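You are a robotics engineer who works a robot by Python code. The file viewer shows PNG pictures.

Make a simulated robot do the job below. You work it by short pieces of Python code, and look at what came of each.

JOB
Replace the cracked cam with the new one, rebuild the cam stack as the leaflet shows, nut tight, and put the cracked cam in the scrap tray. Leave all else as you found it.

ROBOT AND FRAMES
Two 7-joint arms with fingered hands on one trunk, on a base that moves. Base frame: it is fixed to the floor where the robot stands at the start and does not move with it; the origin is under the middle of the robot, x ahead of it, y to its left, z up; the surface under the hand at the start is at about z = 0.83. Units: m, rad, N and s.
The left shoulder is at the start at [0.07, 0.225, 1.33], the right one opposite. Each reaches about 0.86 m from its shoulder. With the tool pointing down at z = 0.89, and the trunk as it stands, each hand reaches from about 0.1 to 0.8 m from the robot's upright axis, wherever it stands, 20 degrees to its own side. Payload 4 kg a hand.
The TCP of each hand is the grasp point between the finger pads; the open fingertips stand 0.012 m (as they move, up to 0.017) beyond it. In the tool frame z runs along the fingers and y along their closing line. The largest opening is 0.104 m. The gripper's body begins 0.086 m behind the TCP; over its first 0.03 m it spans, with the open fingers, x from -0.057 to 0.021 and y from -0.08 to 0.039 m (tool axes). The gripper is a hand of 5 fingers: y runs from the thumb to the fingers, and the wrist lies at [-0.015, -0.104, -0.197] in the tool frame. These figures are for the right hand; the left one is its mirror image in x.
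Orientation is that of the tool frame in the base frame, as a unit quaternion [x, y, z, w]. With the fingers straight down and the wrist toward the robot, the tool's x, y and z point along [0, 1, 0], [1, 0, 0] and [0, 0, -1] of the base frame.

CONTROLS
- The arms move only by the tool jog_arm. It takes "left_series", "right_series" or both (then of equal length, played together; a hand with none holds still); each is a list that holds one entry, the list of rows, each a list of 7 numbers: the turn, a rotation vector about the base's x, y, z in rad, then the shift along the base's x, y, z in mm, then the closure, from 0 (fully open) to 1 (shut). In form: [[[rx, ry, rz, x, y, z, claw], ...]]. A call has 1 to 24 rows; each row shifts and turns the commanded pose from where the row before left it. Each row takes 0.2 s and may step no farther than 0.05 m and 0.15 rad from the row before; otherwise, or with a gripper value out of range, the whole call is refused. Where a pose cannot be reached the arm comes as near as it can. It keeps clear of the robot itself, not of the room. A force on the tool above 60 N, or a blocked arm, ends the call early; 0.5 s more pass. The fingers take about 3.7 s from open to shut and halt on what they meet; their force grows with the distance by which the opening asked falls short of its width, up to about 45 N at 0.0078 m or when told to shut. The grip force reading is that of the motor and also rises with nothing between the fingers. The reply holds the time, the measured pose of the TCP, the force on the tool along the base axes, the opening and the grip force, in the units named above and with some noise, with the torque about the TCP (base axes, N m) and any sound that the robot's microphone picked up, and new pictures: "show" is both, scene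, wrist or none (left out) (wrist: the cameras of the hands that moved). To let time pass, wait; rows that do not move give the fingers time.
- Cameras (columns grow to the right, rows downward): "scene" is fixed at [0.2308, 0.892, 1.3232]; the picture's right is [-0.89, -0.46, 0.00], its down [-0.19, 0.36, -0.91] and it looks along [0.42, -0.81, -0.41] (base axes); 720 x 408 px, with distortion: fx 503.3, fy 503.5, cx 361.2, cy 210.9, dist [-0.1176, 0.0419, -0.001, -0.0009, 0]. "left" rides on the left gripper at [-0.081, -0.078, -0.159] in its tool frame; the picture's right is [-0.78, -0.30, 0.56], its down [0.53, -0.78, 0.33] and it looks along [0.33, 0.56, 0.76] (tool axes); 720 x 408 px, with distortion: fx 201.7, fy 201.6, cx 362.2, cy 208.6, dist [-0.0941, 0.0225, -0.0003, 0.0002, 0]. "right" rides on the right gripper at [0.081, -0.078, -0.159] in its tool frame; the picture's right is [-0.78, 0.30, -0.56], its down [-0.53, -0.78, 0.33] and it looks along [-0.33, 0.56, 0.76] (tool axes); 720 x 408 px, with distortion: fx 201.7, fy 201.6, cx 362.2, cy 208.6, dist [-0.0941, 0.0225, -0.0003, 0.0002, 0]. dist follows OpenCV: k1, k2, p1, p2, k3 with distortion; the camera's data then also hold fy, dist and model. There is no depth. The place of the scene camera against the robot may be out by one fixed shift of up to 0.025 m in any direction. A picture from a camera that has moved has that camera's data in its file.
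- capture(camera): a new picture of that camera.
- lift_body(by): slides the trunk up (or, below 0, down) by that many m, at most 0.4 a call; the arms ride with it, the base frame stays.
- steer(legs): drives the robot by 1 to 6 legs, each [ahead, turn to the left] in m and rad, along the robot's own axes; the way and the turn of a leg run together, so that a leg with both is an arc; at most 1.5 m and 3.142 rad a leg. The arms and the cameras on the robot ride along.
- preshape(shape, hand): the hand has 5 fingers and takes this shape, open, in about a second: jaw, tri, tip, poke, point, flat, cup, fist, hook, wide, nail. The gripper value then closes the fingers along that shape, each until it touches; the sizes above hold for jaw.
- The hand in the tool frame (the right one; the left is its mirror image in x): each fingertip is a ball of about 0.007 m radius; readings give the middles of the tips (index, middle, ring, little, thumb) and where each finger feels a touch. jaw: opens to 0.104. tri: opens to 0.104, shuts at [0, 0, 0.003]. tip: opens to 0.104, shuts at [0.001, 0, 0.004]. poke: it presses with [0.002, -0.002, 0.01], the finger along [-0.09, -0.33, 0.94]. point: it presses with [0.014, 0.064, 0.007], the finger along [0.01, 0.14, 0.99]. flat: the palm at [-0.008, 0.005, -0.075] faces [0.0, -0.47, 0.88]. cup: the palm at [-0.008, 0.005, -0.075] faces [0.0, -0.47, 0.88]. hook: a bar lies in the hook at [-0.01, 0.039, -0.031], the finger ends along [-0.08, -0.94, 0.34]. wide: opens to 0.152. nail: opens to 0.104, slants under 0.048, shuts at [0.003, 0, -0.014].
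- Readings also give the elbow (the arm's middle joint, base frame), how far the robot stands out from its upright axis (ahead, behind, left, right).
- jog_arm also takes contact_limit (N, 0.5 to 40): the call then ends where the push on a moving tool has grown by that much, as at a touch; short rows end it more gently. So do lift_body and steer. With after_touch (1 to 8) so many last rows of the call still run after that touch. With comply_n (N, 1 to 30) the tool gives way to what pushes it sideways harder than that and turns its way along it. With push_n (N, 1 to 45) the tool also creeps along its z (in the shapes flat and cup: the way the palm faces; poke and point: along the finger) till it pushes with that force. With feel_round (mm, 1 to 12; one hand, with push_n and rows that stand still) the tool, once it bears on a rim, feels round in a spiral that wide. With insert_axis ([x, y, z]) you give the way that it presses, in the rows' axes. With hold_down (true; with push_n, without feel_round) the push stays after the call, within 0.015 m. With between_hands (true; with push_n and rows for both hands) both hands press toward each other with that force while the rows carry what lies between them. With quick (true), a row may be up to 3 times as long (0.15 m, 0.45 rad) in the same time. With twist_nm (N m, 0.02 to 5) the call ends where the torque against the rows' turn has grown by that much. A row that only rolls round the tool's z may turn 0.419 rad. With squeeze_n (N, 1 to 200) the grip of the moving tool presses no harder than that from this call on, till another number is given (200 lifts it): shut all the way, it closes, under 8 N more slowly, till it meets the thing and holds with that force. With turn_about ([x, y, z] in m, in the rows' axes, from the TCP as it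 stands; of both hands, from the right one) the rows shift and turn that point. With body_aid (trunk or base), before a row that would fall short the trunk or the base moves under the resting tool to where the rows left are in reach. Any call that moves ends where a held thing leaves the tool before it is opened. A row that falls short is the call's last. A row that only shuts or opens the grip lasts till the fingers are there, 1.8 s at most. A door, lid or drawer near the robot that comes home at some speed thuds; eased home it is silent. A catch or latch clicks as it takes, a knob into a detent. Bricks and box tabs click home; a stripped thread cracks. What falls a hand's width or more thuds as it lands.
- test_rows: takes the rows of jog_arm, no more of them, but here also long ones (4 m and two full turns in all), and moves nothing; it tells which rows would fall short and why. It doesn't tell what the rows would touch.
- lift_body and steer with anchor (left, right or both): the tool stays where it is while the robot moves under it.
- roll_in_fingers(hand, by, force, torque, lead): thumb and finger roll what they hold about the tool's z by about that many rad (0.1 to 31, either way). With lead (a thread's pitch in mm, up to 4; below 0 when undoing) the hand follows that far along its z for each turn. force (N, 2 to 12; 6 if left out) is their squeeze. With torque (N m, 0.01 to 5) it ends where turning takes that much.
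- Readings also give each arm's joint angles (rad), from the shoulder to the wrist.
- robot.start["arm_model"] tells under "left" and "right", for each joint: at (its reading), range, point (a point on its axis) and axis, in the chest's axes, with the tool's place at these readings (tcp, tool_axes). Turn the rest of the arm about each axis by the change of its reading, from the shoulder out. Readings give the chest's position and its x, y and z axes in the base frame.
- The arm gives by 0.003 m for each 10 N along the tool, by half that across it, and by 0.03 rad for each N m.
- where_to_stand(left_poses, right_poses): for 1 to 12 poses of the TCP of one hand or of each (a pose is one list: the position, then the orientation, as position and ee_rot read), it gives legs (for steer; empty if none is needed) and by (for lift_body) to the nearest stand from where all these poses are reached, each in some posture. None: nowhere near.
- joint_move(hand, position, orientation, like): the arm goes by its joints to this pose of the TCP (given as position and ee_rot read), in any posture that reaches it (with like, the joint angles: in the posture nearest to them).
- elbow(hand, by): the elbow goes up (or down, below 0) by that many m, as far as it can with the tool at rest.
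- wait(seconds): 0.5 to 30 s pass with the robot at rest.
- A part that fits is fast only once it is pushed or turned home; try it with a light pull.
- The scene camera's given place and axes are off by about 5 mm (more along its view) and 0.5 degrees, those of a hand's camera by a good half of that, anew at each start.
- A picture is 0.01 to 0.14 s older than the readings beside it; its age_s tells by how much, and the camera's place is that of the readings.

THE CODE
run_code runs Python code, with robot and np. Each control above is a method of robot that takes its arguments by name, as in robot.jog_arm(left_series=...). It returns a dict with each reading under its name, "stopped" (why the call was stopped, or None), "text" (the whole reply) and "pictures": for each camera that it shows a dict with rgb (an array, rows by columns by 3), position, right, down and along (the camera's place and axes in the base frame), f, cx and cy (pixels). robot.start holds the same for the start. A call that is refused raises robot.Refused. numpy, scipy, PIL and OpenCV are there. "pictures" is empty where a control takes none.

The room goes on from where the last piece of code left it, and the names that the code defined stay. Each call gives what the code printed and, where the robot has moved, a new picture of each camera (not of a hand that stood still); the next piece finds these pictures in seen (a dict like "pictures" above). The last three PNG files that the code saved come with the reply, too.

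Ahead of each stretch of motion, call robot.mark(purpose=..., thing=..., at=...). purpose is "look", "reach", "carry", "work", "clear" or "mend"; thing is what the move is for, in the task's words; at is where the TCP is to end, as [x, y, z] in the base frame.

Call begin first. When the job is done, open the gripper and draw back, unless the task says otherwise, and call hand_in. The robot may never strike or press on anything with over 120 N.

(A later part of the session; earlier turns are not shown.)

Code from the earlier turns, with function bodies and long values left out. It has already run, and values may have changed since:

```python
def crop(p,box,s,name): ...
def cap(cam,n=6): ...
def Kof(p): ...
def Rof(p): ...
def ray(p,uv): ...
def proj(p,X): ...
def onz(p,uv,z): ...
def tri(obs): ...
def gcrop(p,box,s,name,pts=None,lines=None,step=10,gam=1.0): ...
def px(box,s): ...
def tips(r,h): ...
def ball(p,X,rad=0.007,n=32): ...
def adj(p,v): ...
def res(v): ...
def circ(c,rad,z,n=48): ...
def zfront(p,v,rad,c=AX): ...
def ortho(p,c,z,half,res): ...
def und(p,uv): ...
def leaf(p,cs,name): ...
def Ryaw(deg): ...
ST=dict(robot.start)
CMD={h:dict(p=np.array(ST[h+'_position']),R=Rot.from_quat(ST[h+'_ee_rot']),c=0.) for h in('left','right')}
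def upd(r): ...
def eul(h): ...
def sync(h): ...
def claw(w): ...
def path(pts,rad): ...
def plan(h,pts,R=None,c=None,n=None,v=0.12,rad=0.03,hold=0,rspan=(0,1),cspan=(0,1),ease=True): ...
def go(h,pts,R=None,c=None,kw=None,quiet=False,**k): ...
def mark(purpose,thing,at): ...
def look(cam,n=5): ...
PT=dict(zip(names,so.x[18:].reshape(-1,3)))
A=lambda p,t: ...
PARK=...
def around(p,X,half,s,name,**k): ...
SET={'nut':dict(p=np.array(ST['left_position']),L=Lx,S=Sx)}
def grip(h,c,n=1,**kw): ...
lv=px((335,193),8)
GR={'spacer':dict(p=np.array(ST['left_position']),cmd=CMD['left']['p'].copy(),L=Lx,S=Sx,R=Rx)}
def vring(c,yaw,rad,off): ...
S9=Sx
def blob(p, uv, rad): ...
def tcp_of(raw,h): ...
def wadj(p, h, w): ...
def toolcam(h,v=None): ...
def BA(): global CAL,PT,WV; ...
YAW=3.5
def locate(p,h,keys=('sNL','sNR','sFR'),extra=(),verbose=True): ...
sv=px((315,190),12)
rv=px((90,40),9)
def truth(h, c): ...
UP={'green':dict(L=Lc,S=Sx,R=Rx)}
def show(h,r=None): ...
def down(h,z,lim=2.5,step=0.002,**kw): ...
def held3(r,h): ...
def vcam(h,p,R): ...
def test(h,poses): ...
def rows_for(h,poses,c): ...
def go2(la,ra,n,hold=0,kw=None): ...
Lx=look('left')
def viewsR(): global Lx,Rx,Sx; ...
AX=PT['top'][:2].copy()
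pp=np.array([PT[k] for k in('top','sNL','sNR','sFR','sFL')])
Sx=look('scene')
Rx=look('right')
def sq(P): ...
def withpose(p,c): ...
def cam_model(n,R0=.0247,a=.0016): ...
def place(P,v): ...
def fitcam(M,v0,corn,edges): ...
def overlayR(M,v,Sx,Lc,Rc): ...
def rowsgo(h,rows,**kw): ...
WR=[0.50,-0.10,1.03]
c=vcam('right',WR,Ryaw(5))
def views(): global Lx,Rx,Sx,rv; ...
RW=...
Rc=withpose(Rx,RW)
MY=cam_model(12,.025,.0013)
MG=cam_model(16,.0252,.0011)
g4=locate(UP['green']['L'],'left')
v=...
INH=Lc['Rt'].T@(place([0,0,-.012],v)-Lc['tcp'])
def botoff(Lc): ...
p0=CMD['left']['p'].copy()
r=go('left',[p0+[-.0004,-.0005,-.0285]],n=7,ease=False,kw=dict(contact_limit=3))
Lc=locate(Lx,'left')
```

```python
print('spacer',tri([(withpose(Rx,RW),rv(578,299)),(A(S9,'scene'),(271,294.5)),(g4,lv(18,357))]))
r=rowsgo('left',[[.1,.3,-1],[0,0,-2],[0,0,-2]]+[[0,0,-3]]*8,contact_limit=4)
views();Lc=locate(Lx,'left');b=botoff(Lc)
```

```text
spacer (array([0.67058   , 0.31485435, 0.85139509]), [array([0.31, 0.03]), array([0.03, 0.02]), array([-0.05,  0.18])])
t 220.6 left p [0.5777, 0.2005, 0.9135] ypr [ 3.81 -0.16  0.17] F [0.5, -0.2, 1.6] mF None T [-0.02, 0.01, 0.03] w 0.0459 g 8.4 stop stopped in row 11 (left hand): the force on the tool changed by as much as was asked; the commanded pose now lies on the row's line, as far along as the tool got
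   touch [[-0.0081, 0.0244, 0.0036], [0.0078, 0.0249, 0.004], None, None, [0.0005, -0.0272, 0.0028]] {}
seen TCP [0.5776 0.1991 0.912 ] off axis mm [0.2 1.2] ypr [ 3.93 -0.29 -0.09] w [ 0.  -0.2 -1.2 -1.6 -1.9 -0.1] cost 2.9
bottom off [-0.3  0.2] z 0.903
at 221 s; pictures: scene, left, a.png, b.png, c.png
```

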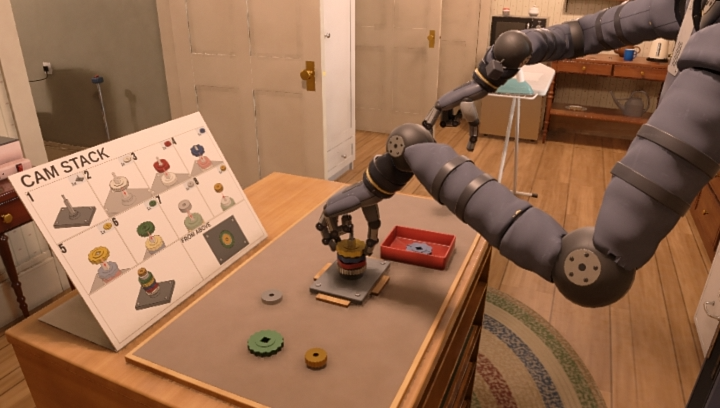

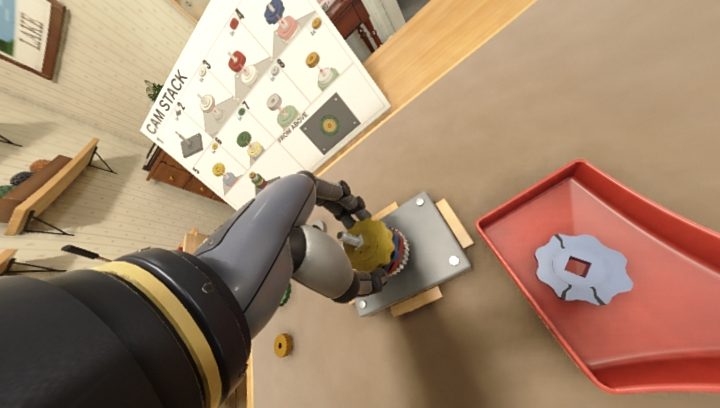

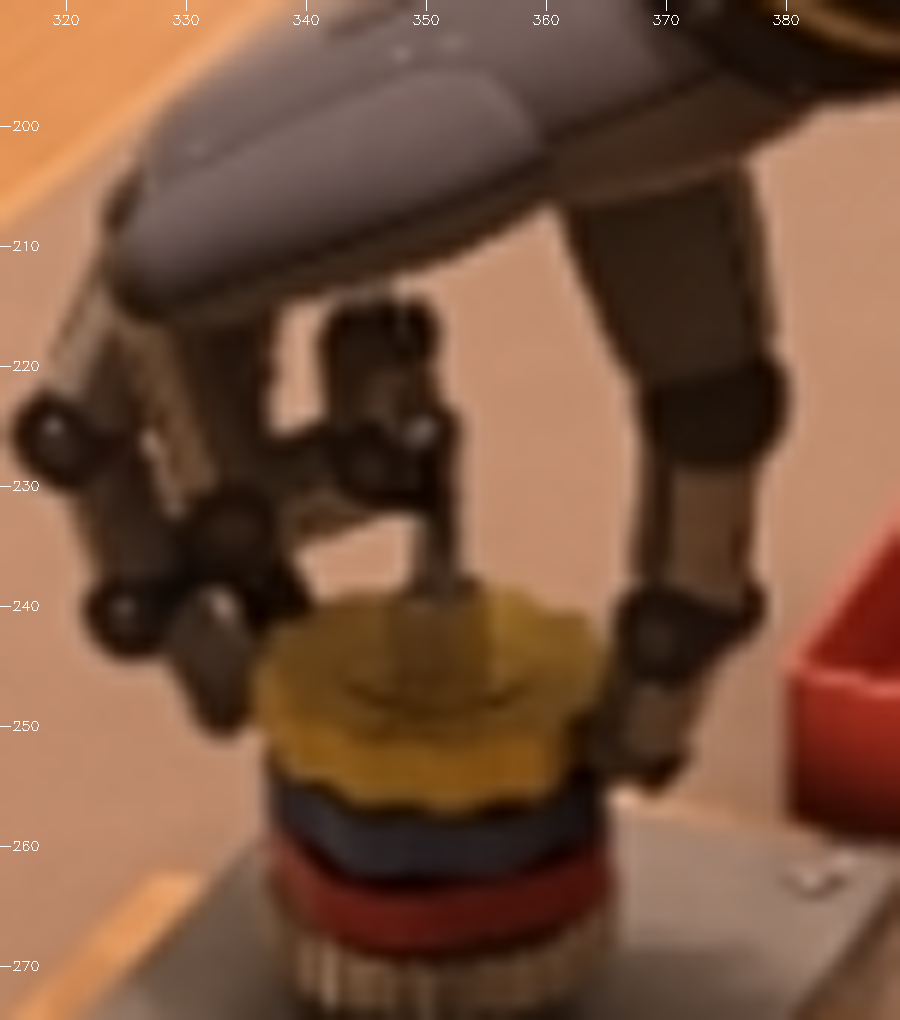

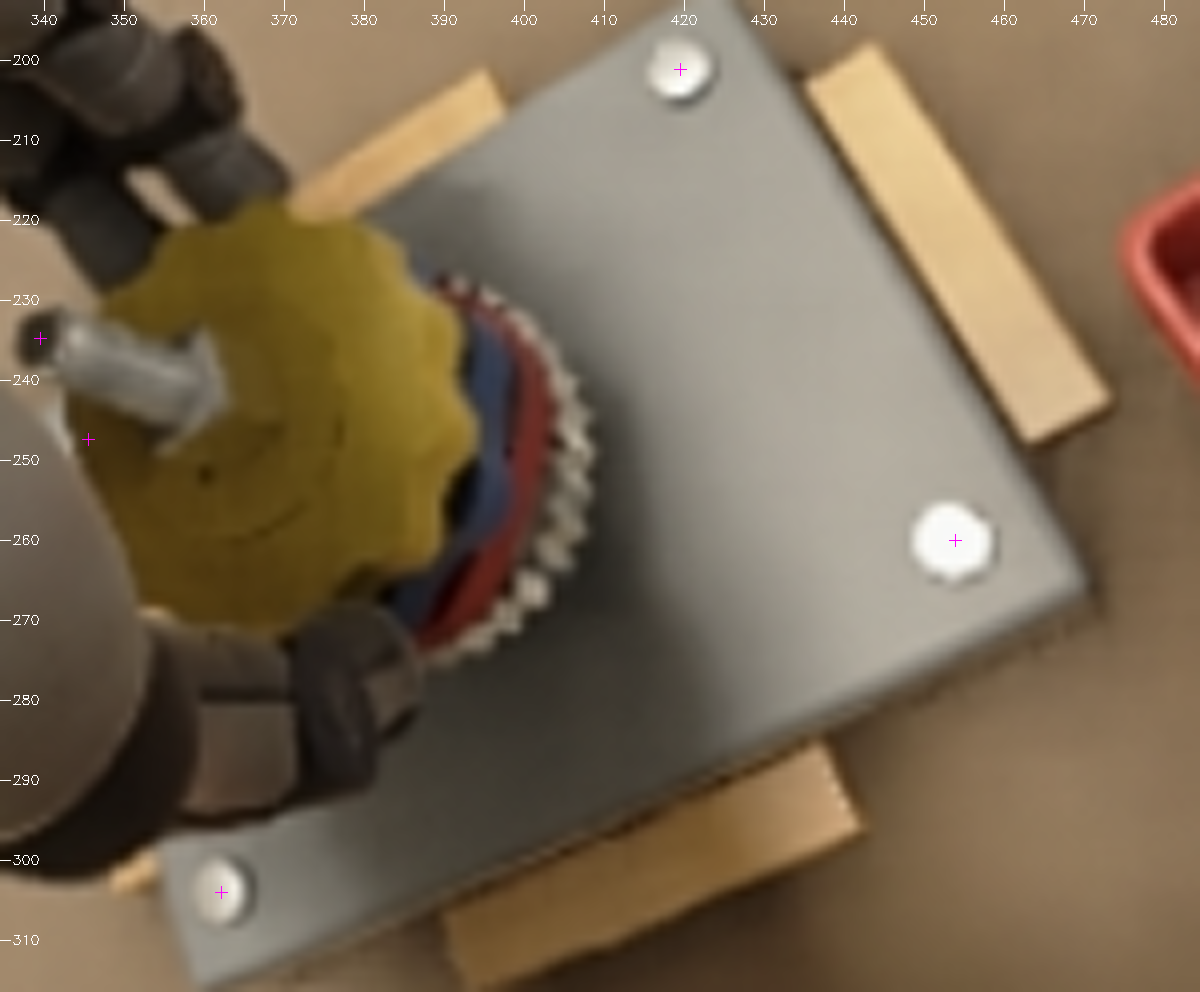

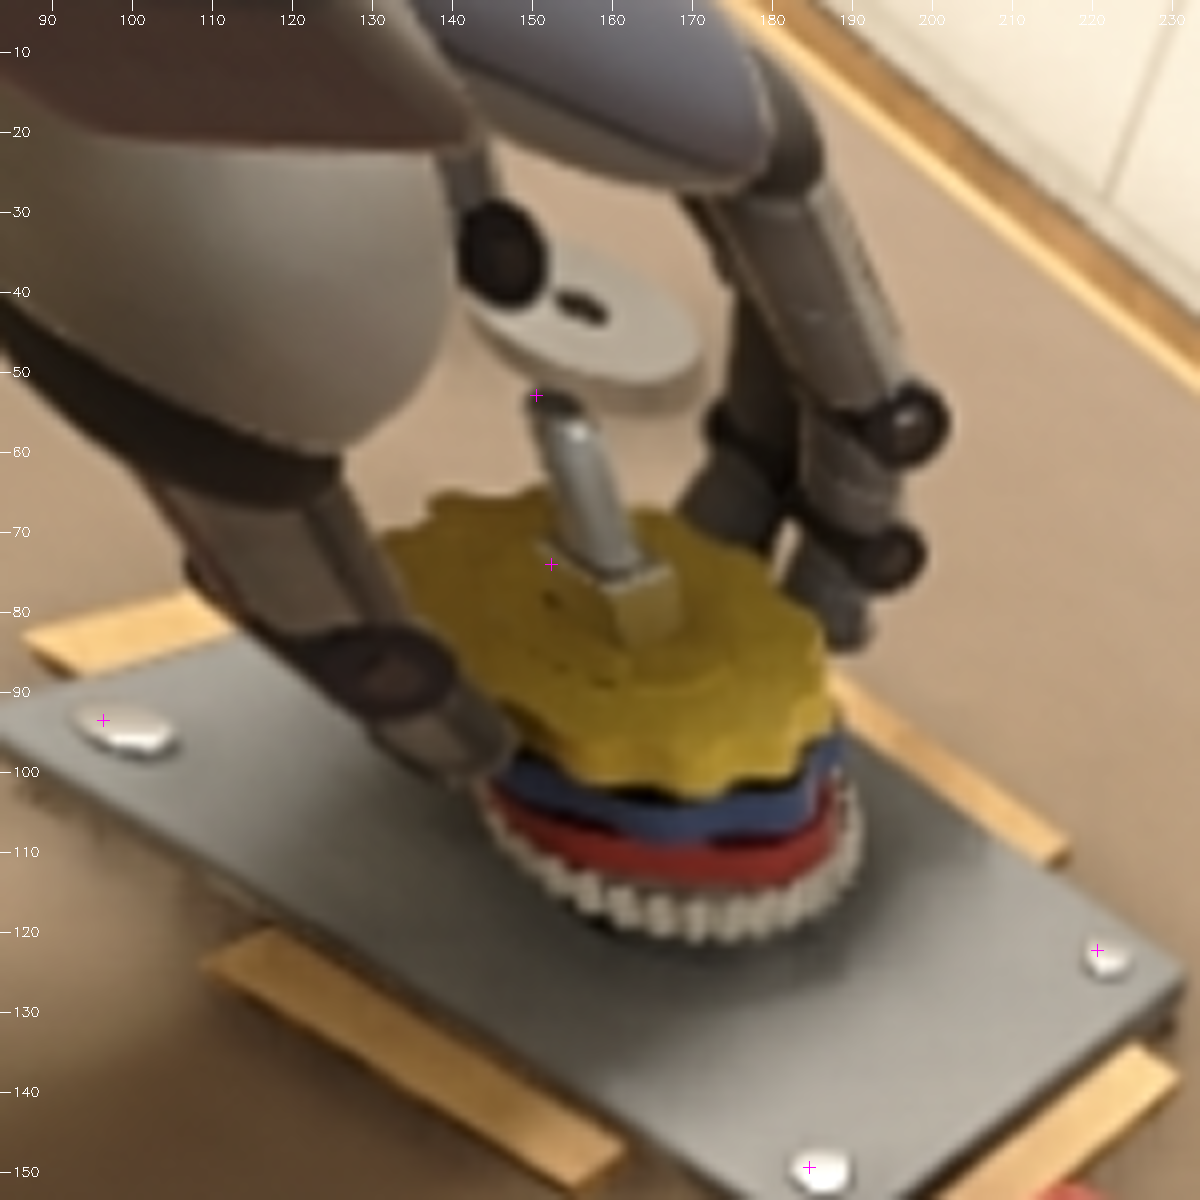

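```python
mark('clear','yellow cam',CMD['left']['p'])
r=grip('left',claw(0.065))
p0=CMD['left']['p'].copy();q=PARK['green'];print(p0)
mark('reach','green cam',[*q,0.855])
r=go('left',[[p0[0],p0[1],1.015],[*q,0.96],[*q,0.862]],rad=[0.04,0.07],n=18,hold=1)
Lx=look('left');Sx=look('scene')
fb=around(Lx,ST['left_position'],45,10,'b.png');fa=around(Sx,ST['left_position'],45,10,'a.png')
gcrop(SET['green']['L2'],(318,201,408,291),10,'c.png')
```

```text
t 222.1 left p [0.5778, 0.2005, 0.913] ypr [ 3.81 -0.08  0.08] F [-0.2, -0.1, -0.2] mF [0.2, -0.13, 0.4] T [0.02, 0.0, -0.03] w 0.064 g 0.0 stop None
   touch None {}
[0.57761414 0.19769894 0.9135    ]
t 226.2 left p [0.603, 0.4234, 0.8607] ypr [ 3.81 -0.16  0.17] F [-0.7, 0.1, -0.4] mF None T [0.02, 0.0, 0.03] w 0.064 g 0.0 stop None
   touch None {}
at 226 s; pictures: scene, left, b.png, a.png, c.png
```

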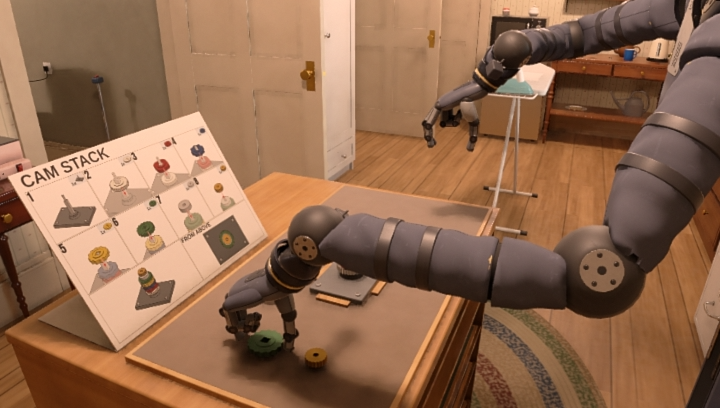

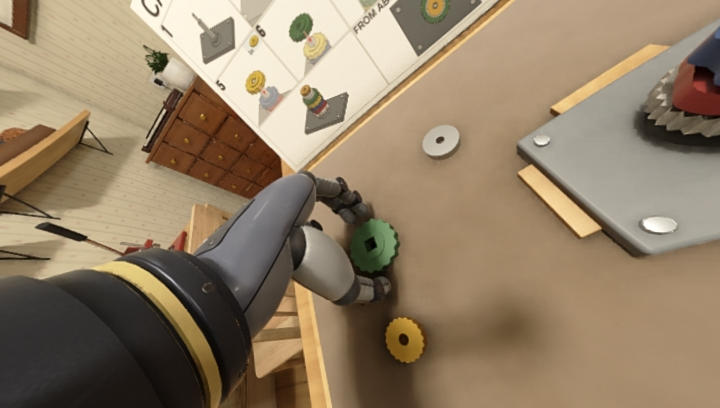

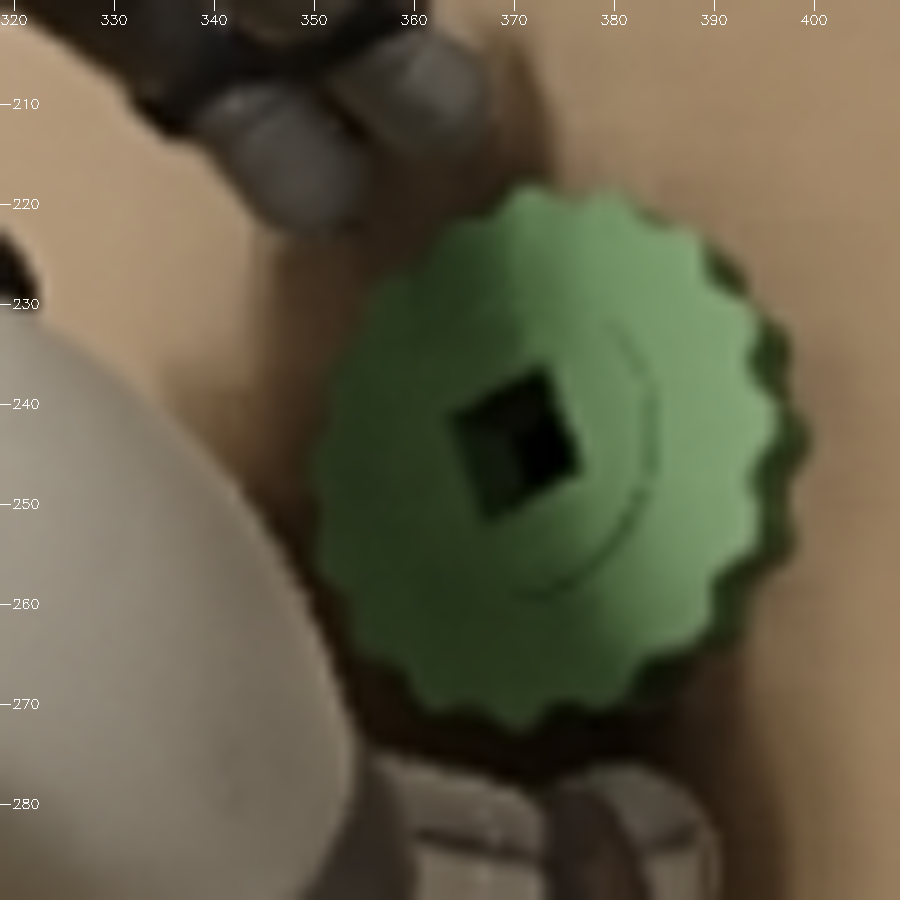

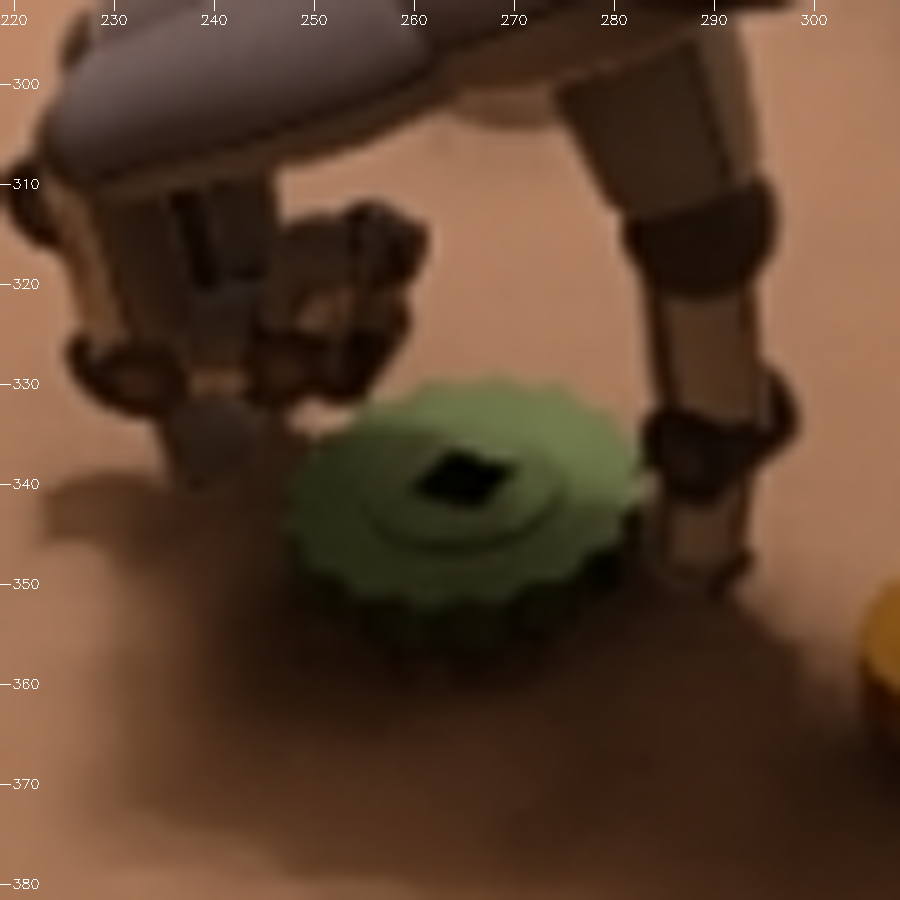

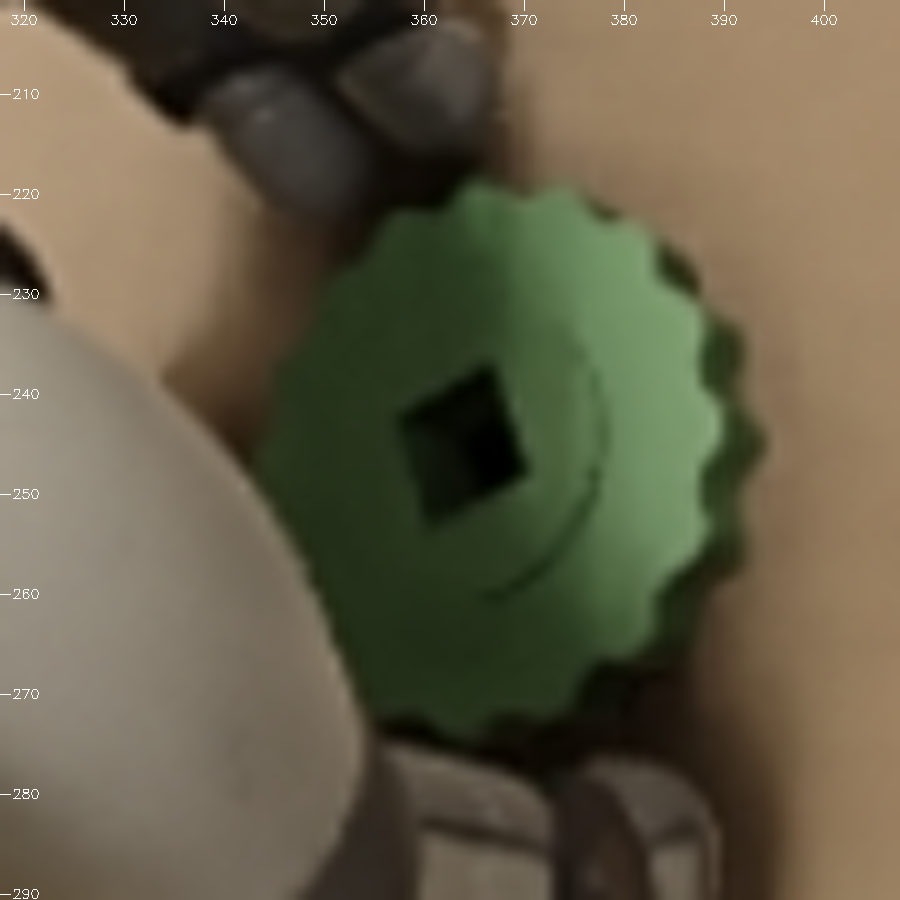

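```python
tc=toolcam('left');a=onz(tc,(370.1,244.1),.0052);b=onz(tc,(363.8,245.2),-.0016);print(a,b)
d=Ryaw(YAW).apply(a-np.array([0.0002,-0.0003,0]));d[2]=0;print(d)
e=CMD['left']['p']+d;e[2]=0.8555
r=go('left',[e],c=claw(.060),n=3,ease=False,kw=dict(contact_limit=3))
r=grip('left',1.0,n=2,squeeze_n=8)
Lx=look('left');Sx=look('scene')
fb=around(Lx,ST['left_position'],45,10,'b.png');fa=around(Sx,ST['left_position'],45,10,'a.png')
```

```text
[-0.00358785 -0.00037607  0.0052    ] [-0.00023521 -0.00122342 -0.0016    ]
[ 0.00015531 -0.00378543  0.        ]
t 227.2 left p [0.6039, 0.4188, 0.8543] ypr [ 3.81 -0.08  0.08] F [0.4, 0.4, 0.4] mF None T [0.02, -0.01, 0.04] w 0.0596 g 0.1 stop None
   touch None {}
t 228.9 left p [0.6038, 0.4191, 0.8542] ypr [ 3.81 -0.08  0.08] F [-0.1, -0.7, 0.1] mF [0.21, 0.03, 0.2] T [-0.01, 0.0, 0.01] w 0.0452 g 8.2 stop None
   touch [[-0.0065, 0.0235, 0.0045], [0.0084, 0.0249, 0.0046], None, None, [0.0001, -0.0258, 0.0033]] {}
at 229 s; pictures: scene, left, b.png, a.png
```

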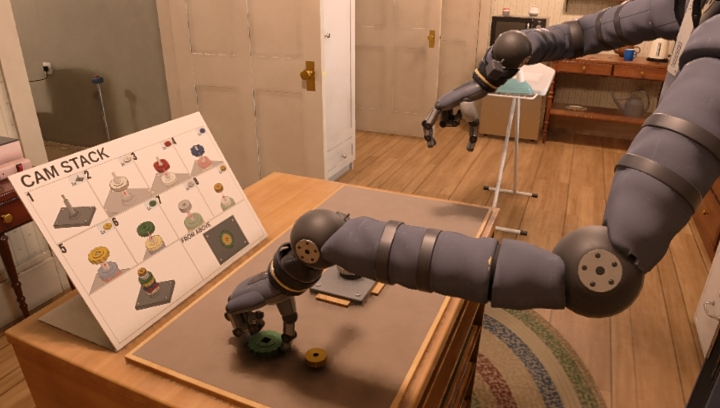

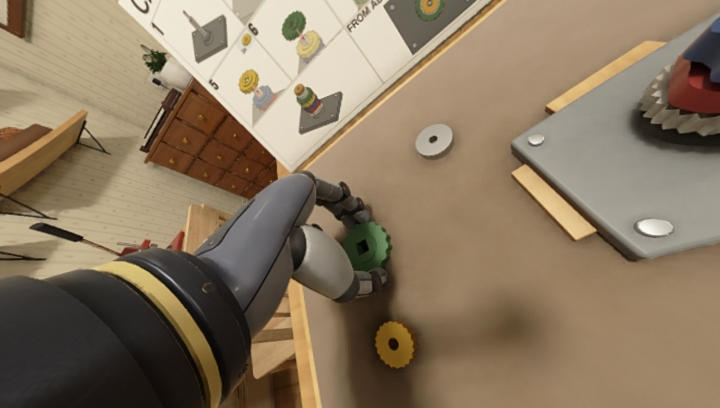

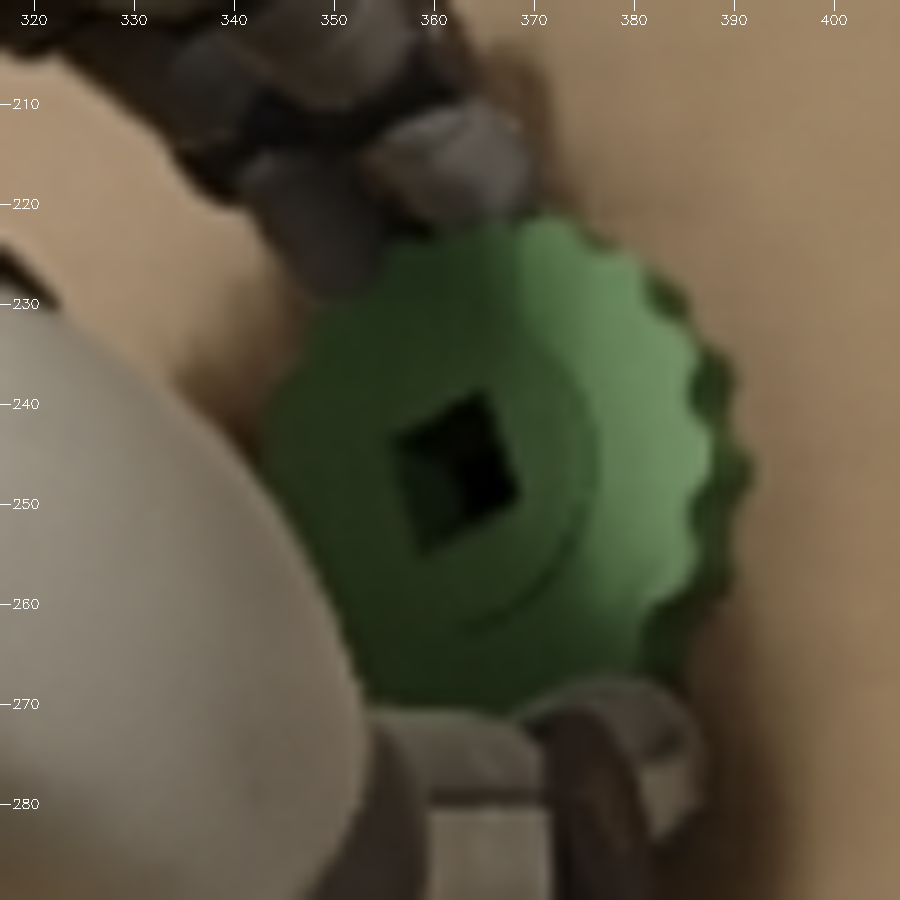

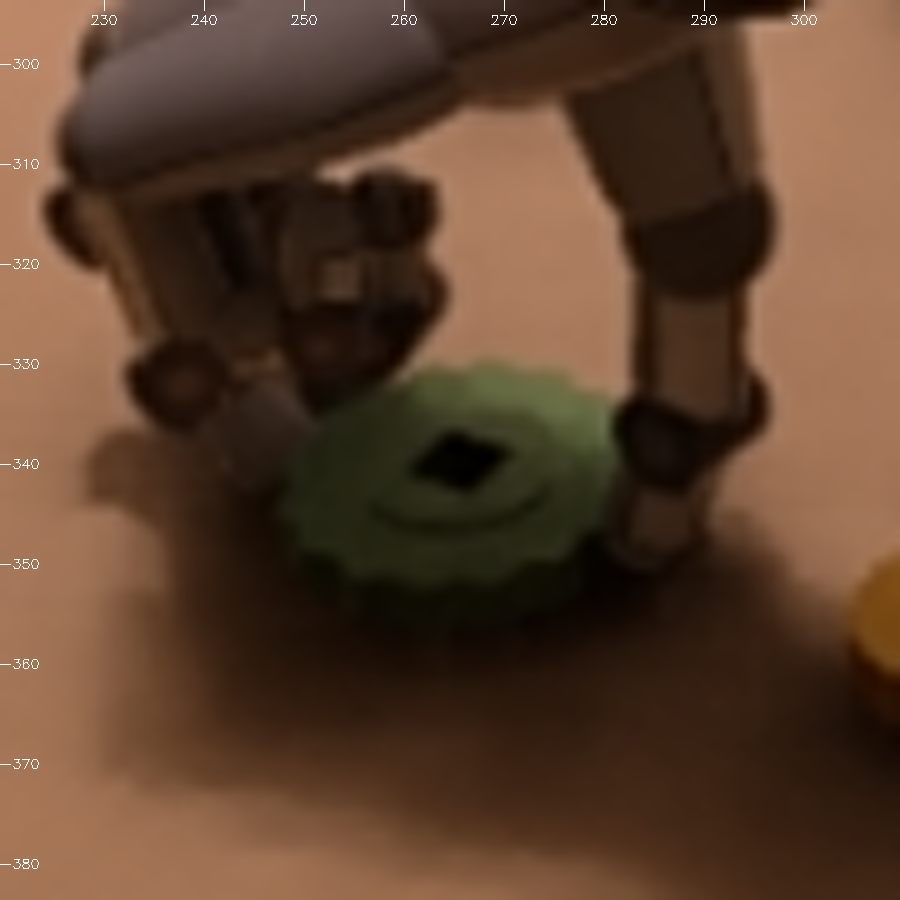

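```python
mark('carry','green cam',[*AX,0.927])
p0=CMD['left']['p'].copy()
r=go('left',[p0+[0,0,.02]],n=3)
Lx=look('left');Sx=look('scene')
gcrop(Lx,(317,200,407,290),10,'b.png');fa=around(Sx,ST['left_position'],45,10,'a.png')
```

```text
t 229.9 left p [0.6038, 0.4156, 0.8739] ypr [ 3.81 -0.08  0.08] F [0.1, 0.4, -0.5] mF None T [0.0, 0.01, 0.02] w 0.0443 g 8.2 stop None
   touch [[-0.0064, 0.0237, 0.0033], [0.0075, 0.0256, 0.0037], None, None, [0.0017, -0.0262, 0.0031]] {}
at 230 s; pictures: scene, left, b.png, a.png
```

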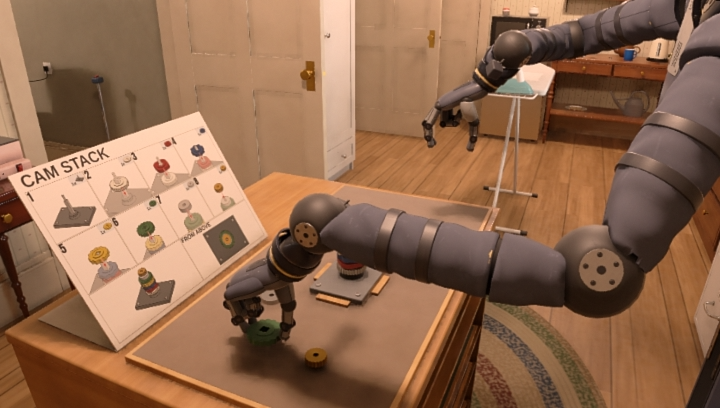

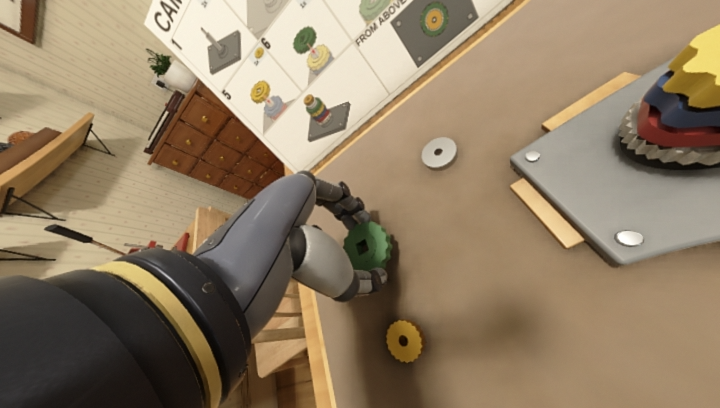

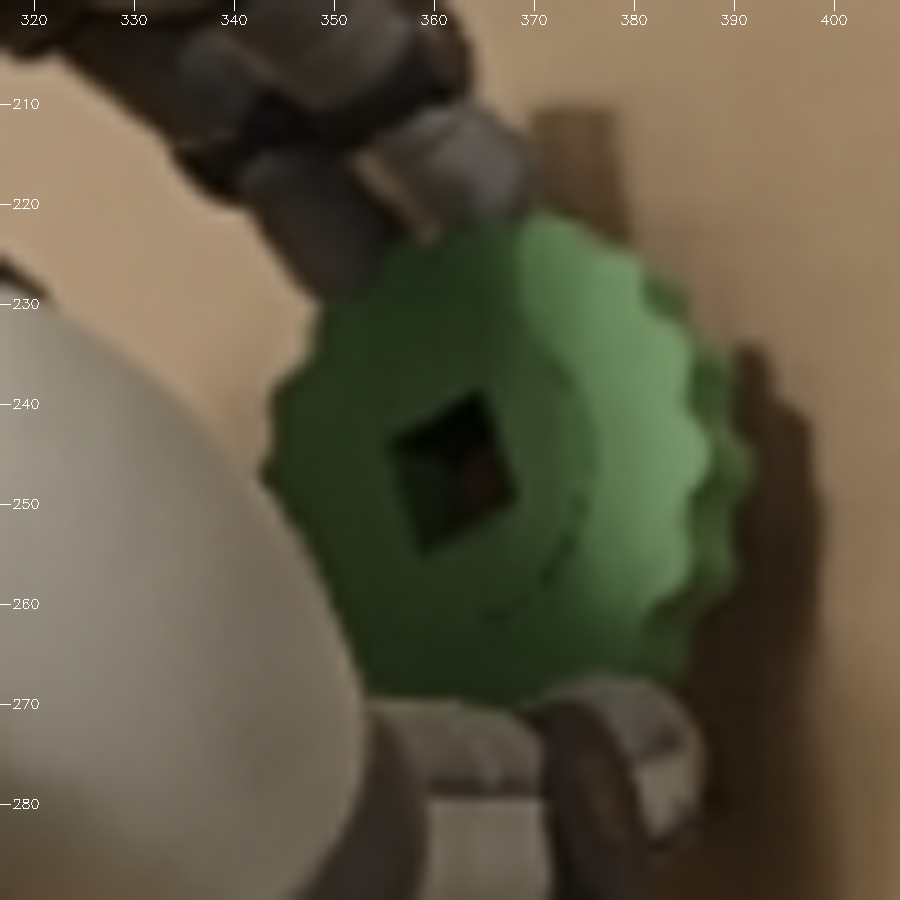

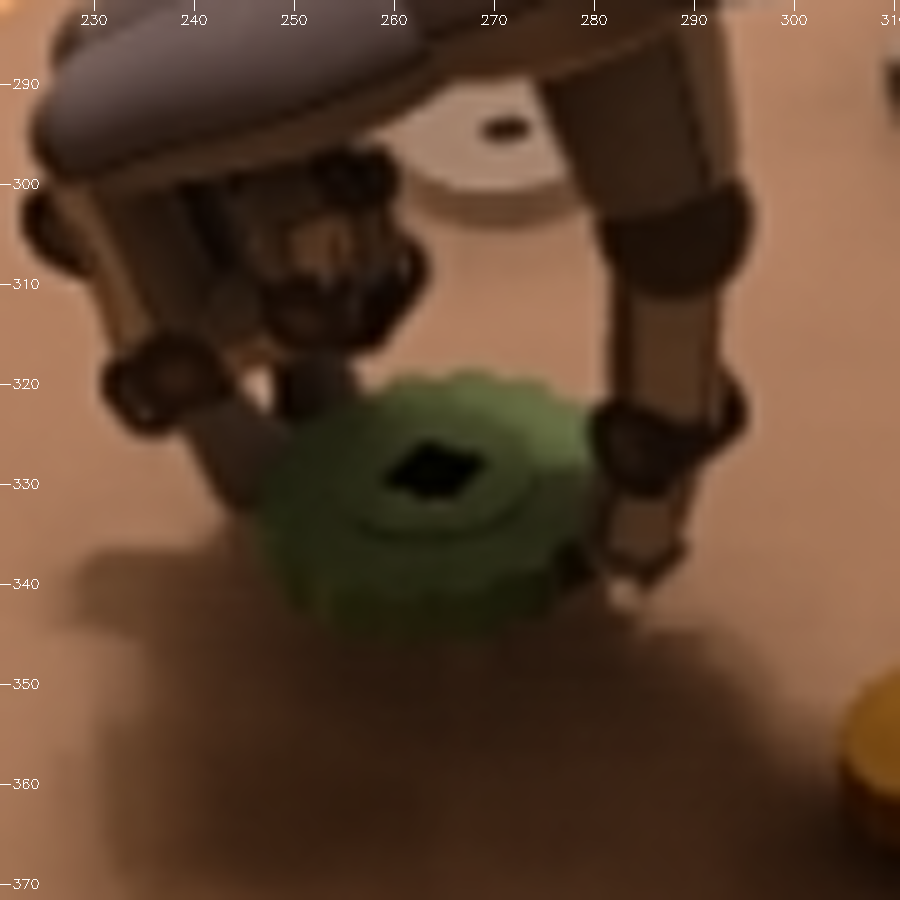

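```python
a=onz(tc,(361.9,247.0),-.001);d=Ryaw(YAW).apply(a);print(a,d)
q=AX-d[:2]-[0,.0012];p0=CMD['left']['p'].copy()
r=go('left',[[p0[0],p0[1],0.975],[*q,1.005],[*q,0.969]],rad=[0.08,0.028],n=14,hold=2)
views();Lc=locate(Lx,'left')
```

```text
[ 0.0026244  -0.00150238 -0.001     ] [-0.00165979  0.00252779  0.001     ]
t 233.2 left p [0.579, 0.1954, 0.9682] ypr [ 3.81 -0.08  0.08] F [0.6, -0.8, -0.2] mF [0.22, -0.07, -0.42] T [-0.01, -0.02, 0.02] w 0.0447 g 7.8 stop None
   touch [[-0.0073, 0.0238, 0.005], [0.0074, 0.0251, 0.0042], None, None, [0.0004, -0.0265, 0.0027]] {}
seen TCP [0.5781 0.1947 0.969 ] off axis mm [ 0.7 -3.2] ypr [ 3.99 -0.25  0.06] w [-1.2  0.7 -0.4 -0.2 -0.1  0.2] cost 0.8
at 233 s; pictures: scene, left, a.png, b.png, c.png
```

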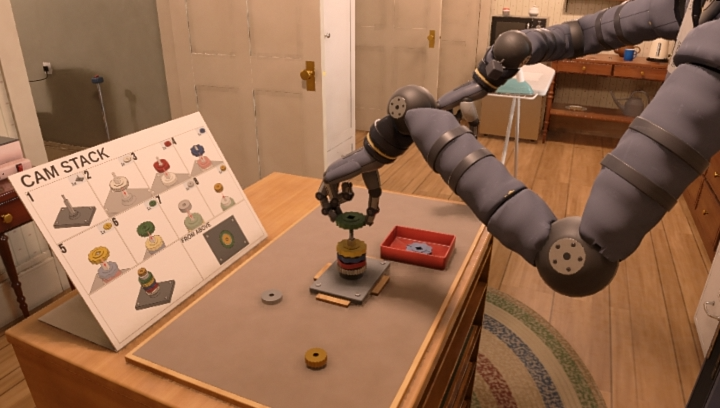

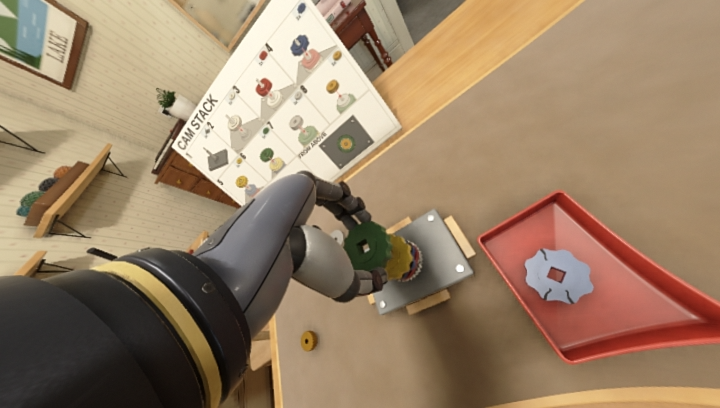

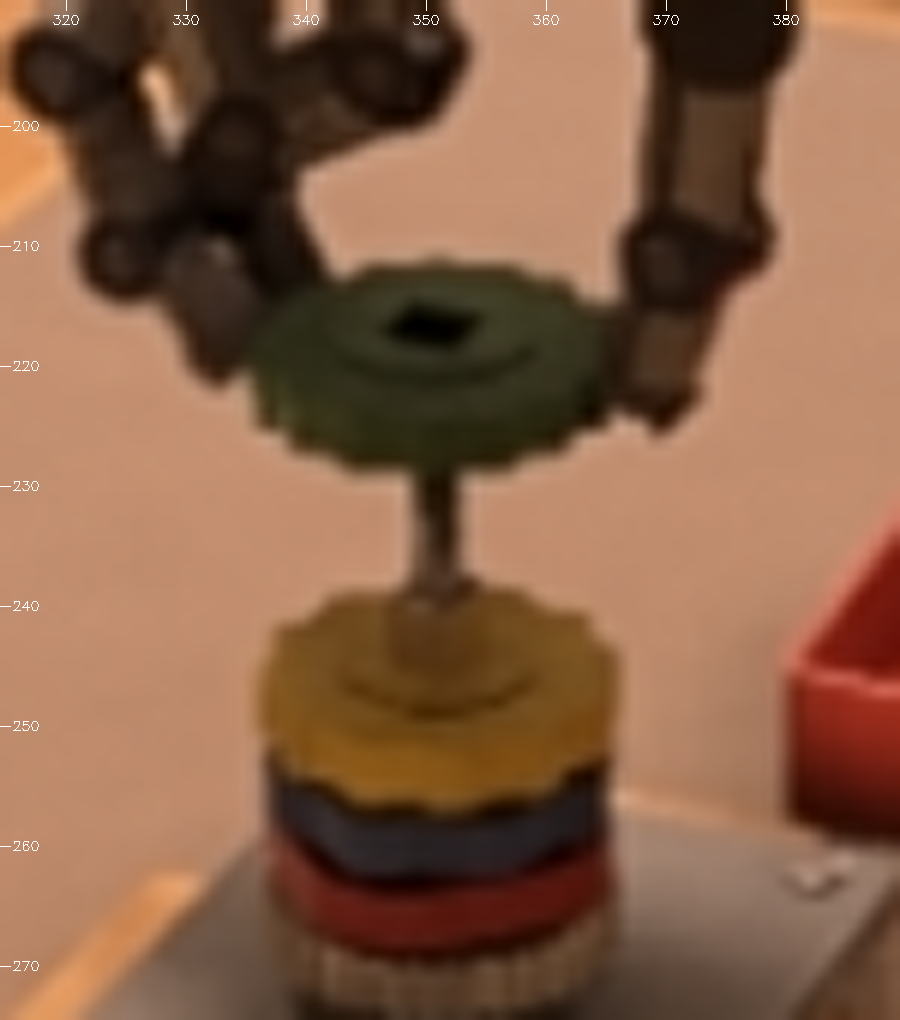

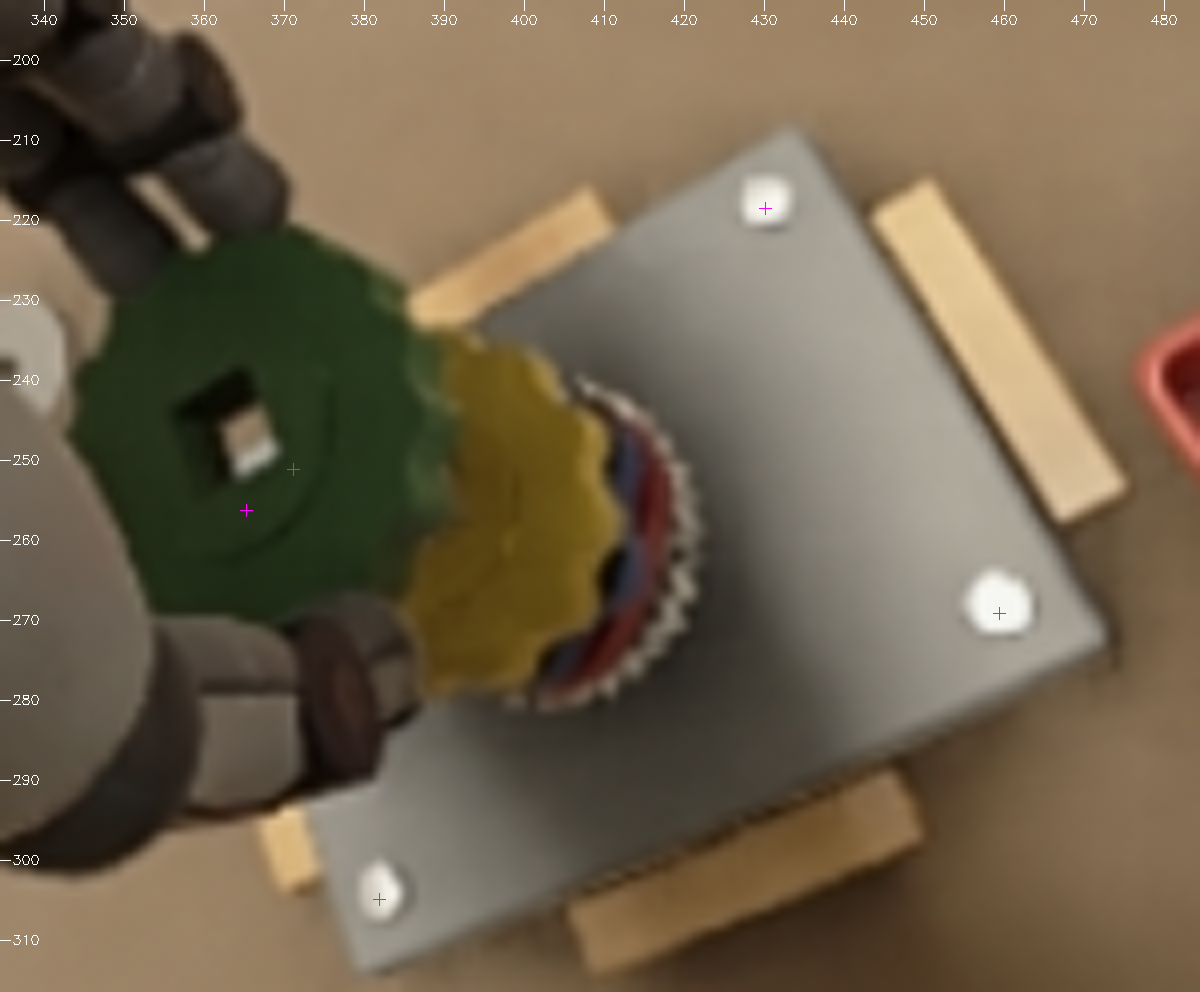

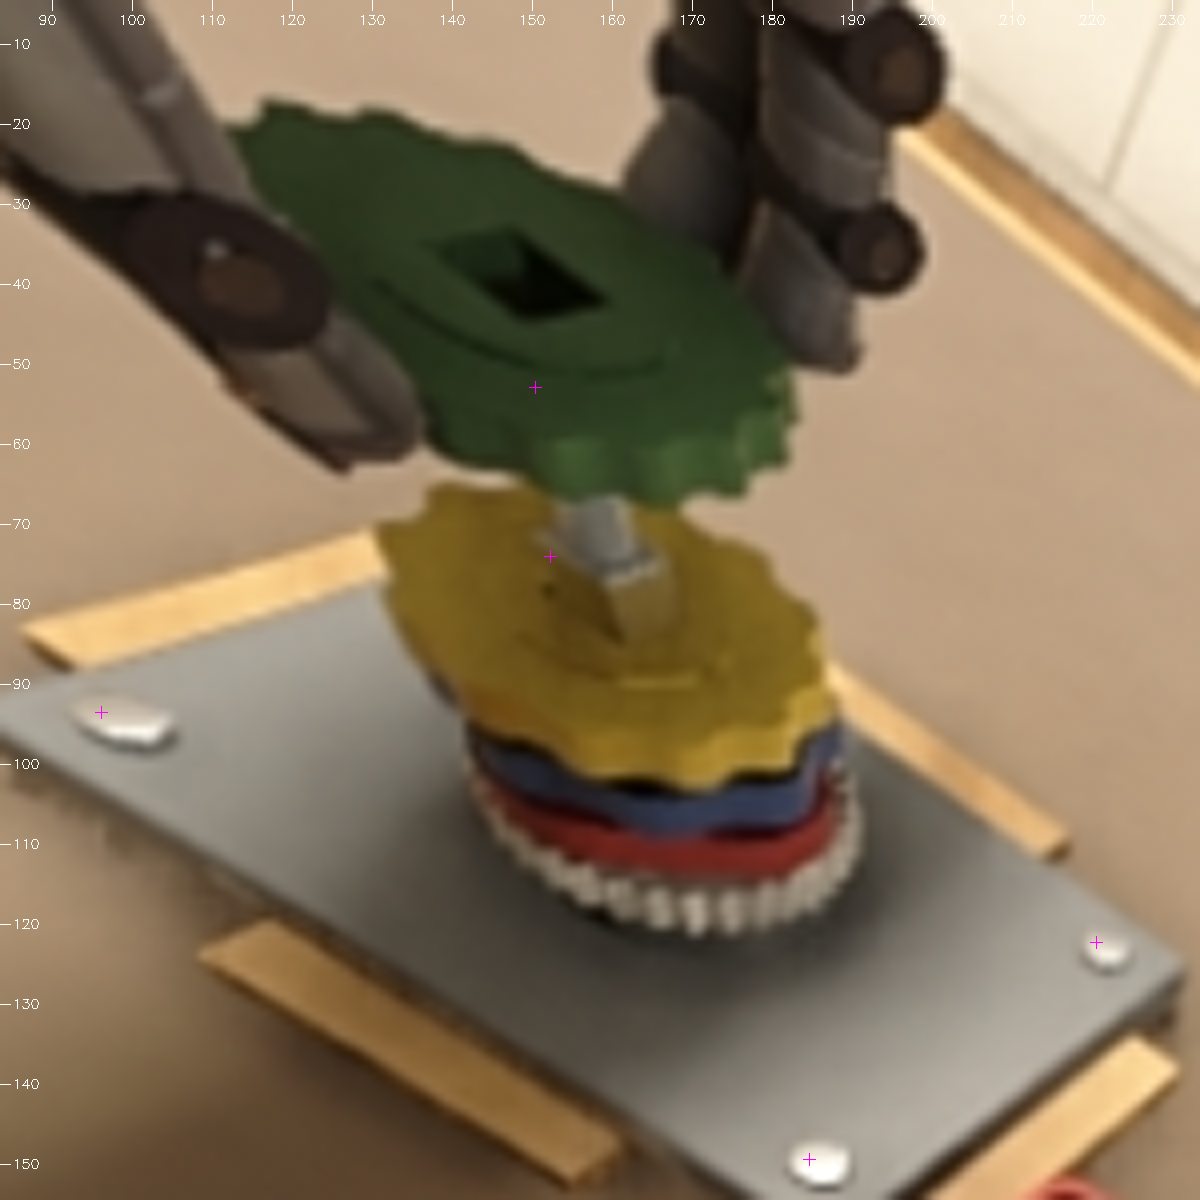

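```python
Rc=withpose(Rx,RW)
v=fitcam(MG,[*AX,.969,3.5,0,0],[(Lc,'ht',lv(*u),.4) for u in[(246,365),(282,455),(200,503),(169,411)]]+[(Rc,'ht',rv(*u),.6) for u in[(513,226),(613,303),(528,323),(420,243)]]+[(Sx,'c',sv(432,326),.2)],
 [(Sx,'top',sv(*u),.3) for u in[(440,259),(505,265)]]+[(Sx,'bot',sv(*u),.3) for u in[(365,472),(430,477),(495,471)]]+[(Rc,'top',rv(*u),.6) for u in[(272,98),(375,108),(495,143)]]+[(Rc,'hub',rv(*u),.5) for u in[(450,328),(600,374)]])
INH=Lc['Rt'].T@(place([0,0,-.012],v)-Lc['tcp']);print(INH)
b=botoff(Lc);assert np.abs(b[:2]-AX).max()<.002 and abs(v[3]-3.5)<4
p0=CMD['left']['p'].copy();d=np.r_[AX-b[:2]+[-.0002,.0002],0.9298-b[2]]
r=go('left',[p0+d],n=7,ease=False,kw=dict(contact_limit=3))
views();Lc=locate(Lx,'left');b=botoff(Lc)
```

```text
top [0.5774 0.1971 0.9691] off [-0.  -0.8] bottom off [ 0.  -0.9] ypr [ 3.7 -0.2 -0.5] sd [0.2 0.2 0.2 1.1 1.  0.5] cost 9.6
[ 0.00234191 -0.000595    0.01194766]
bottom off [ 0.  -0.9] z 0.9571
t 235.0 left p [0.5787, 0.1981, 0.9389] ypr [ 3.81 -0.08  0.08] F [0.2, -0.6, -0.2] mF None T [-0.05, -0.01, 0.03] w 0.045 g 8.1 stop None
   touch [[-0.0081, 0.025, 0.0041], [0.0074, 0.0251, 0.0036], None, None, [0.0003, -0.0261, 0.0026]] {}
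seen TCP [0.5788 0.1972 0.9399] off axis mm [ 1.4 -0.7] ypr [ 3.95 -0.27  0.12] w [-0.6  0.1 -0.8 -0.3 -0.3  0.4] cost 0.5
bottom off [0.7 1.6] z 0.9279
at 235 s; pictures: scene, left, a.png, b.png, c.png
```

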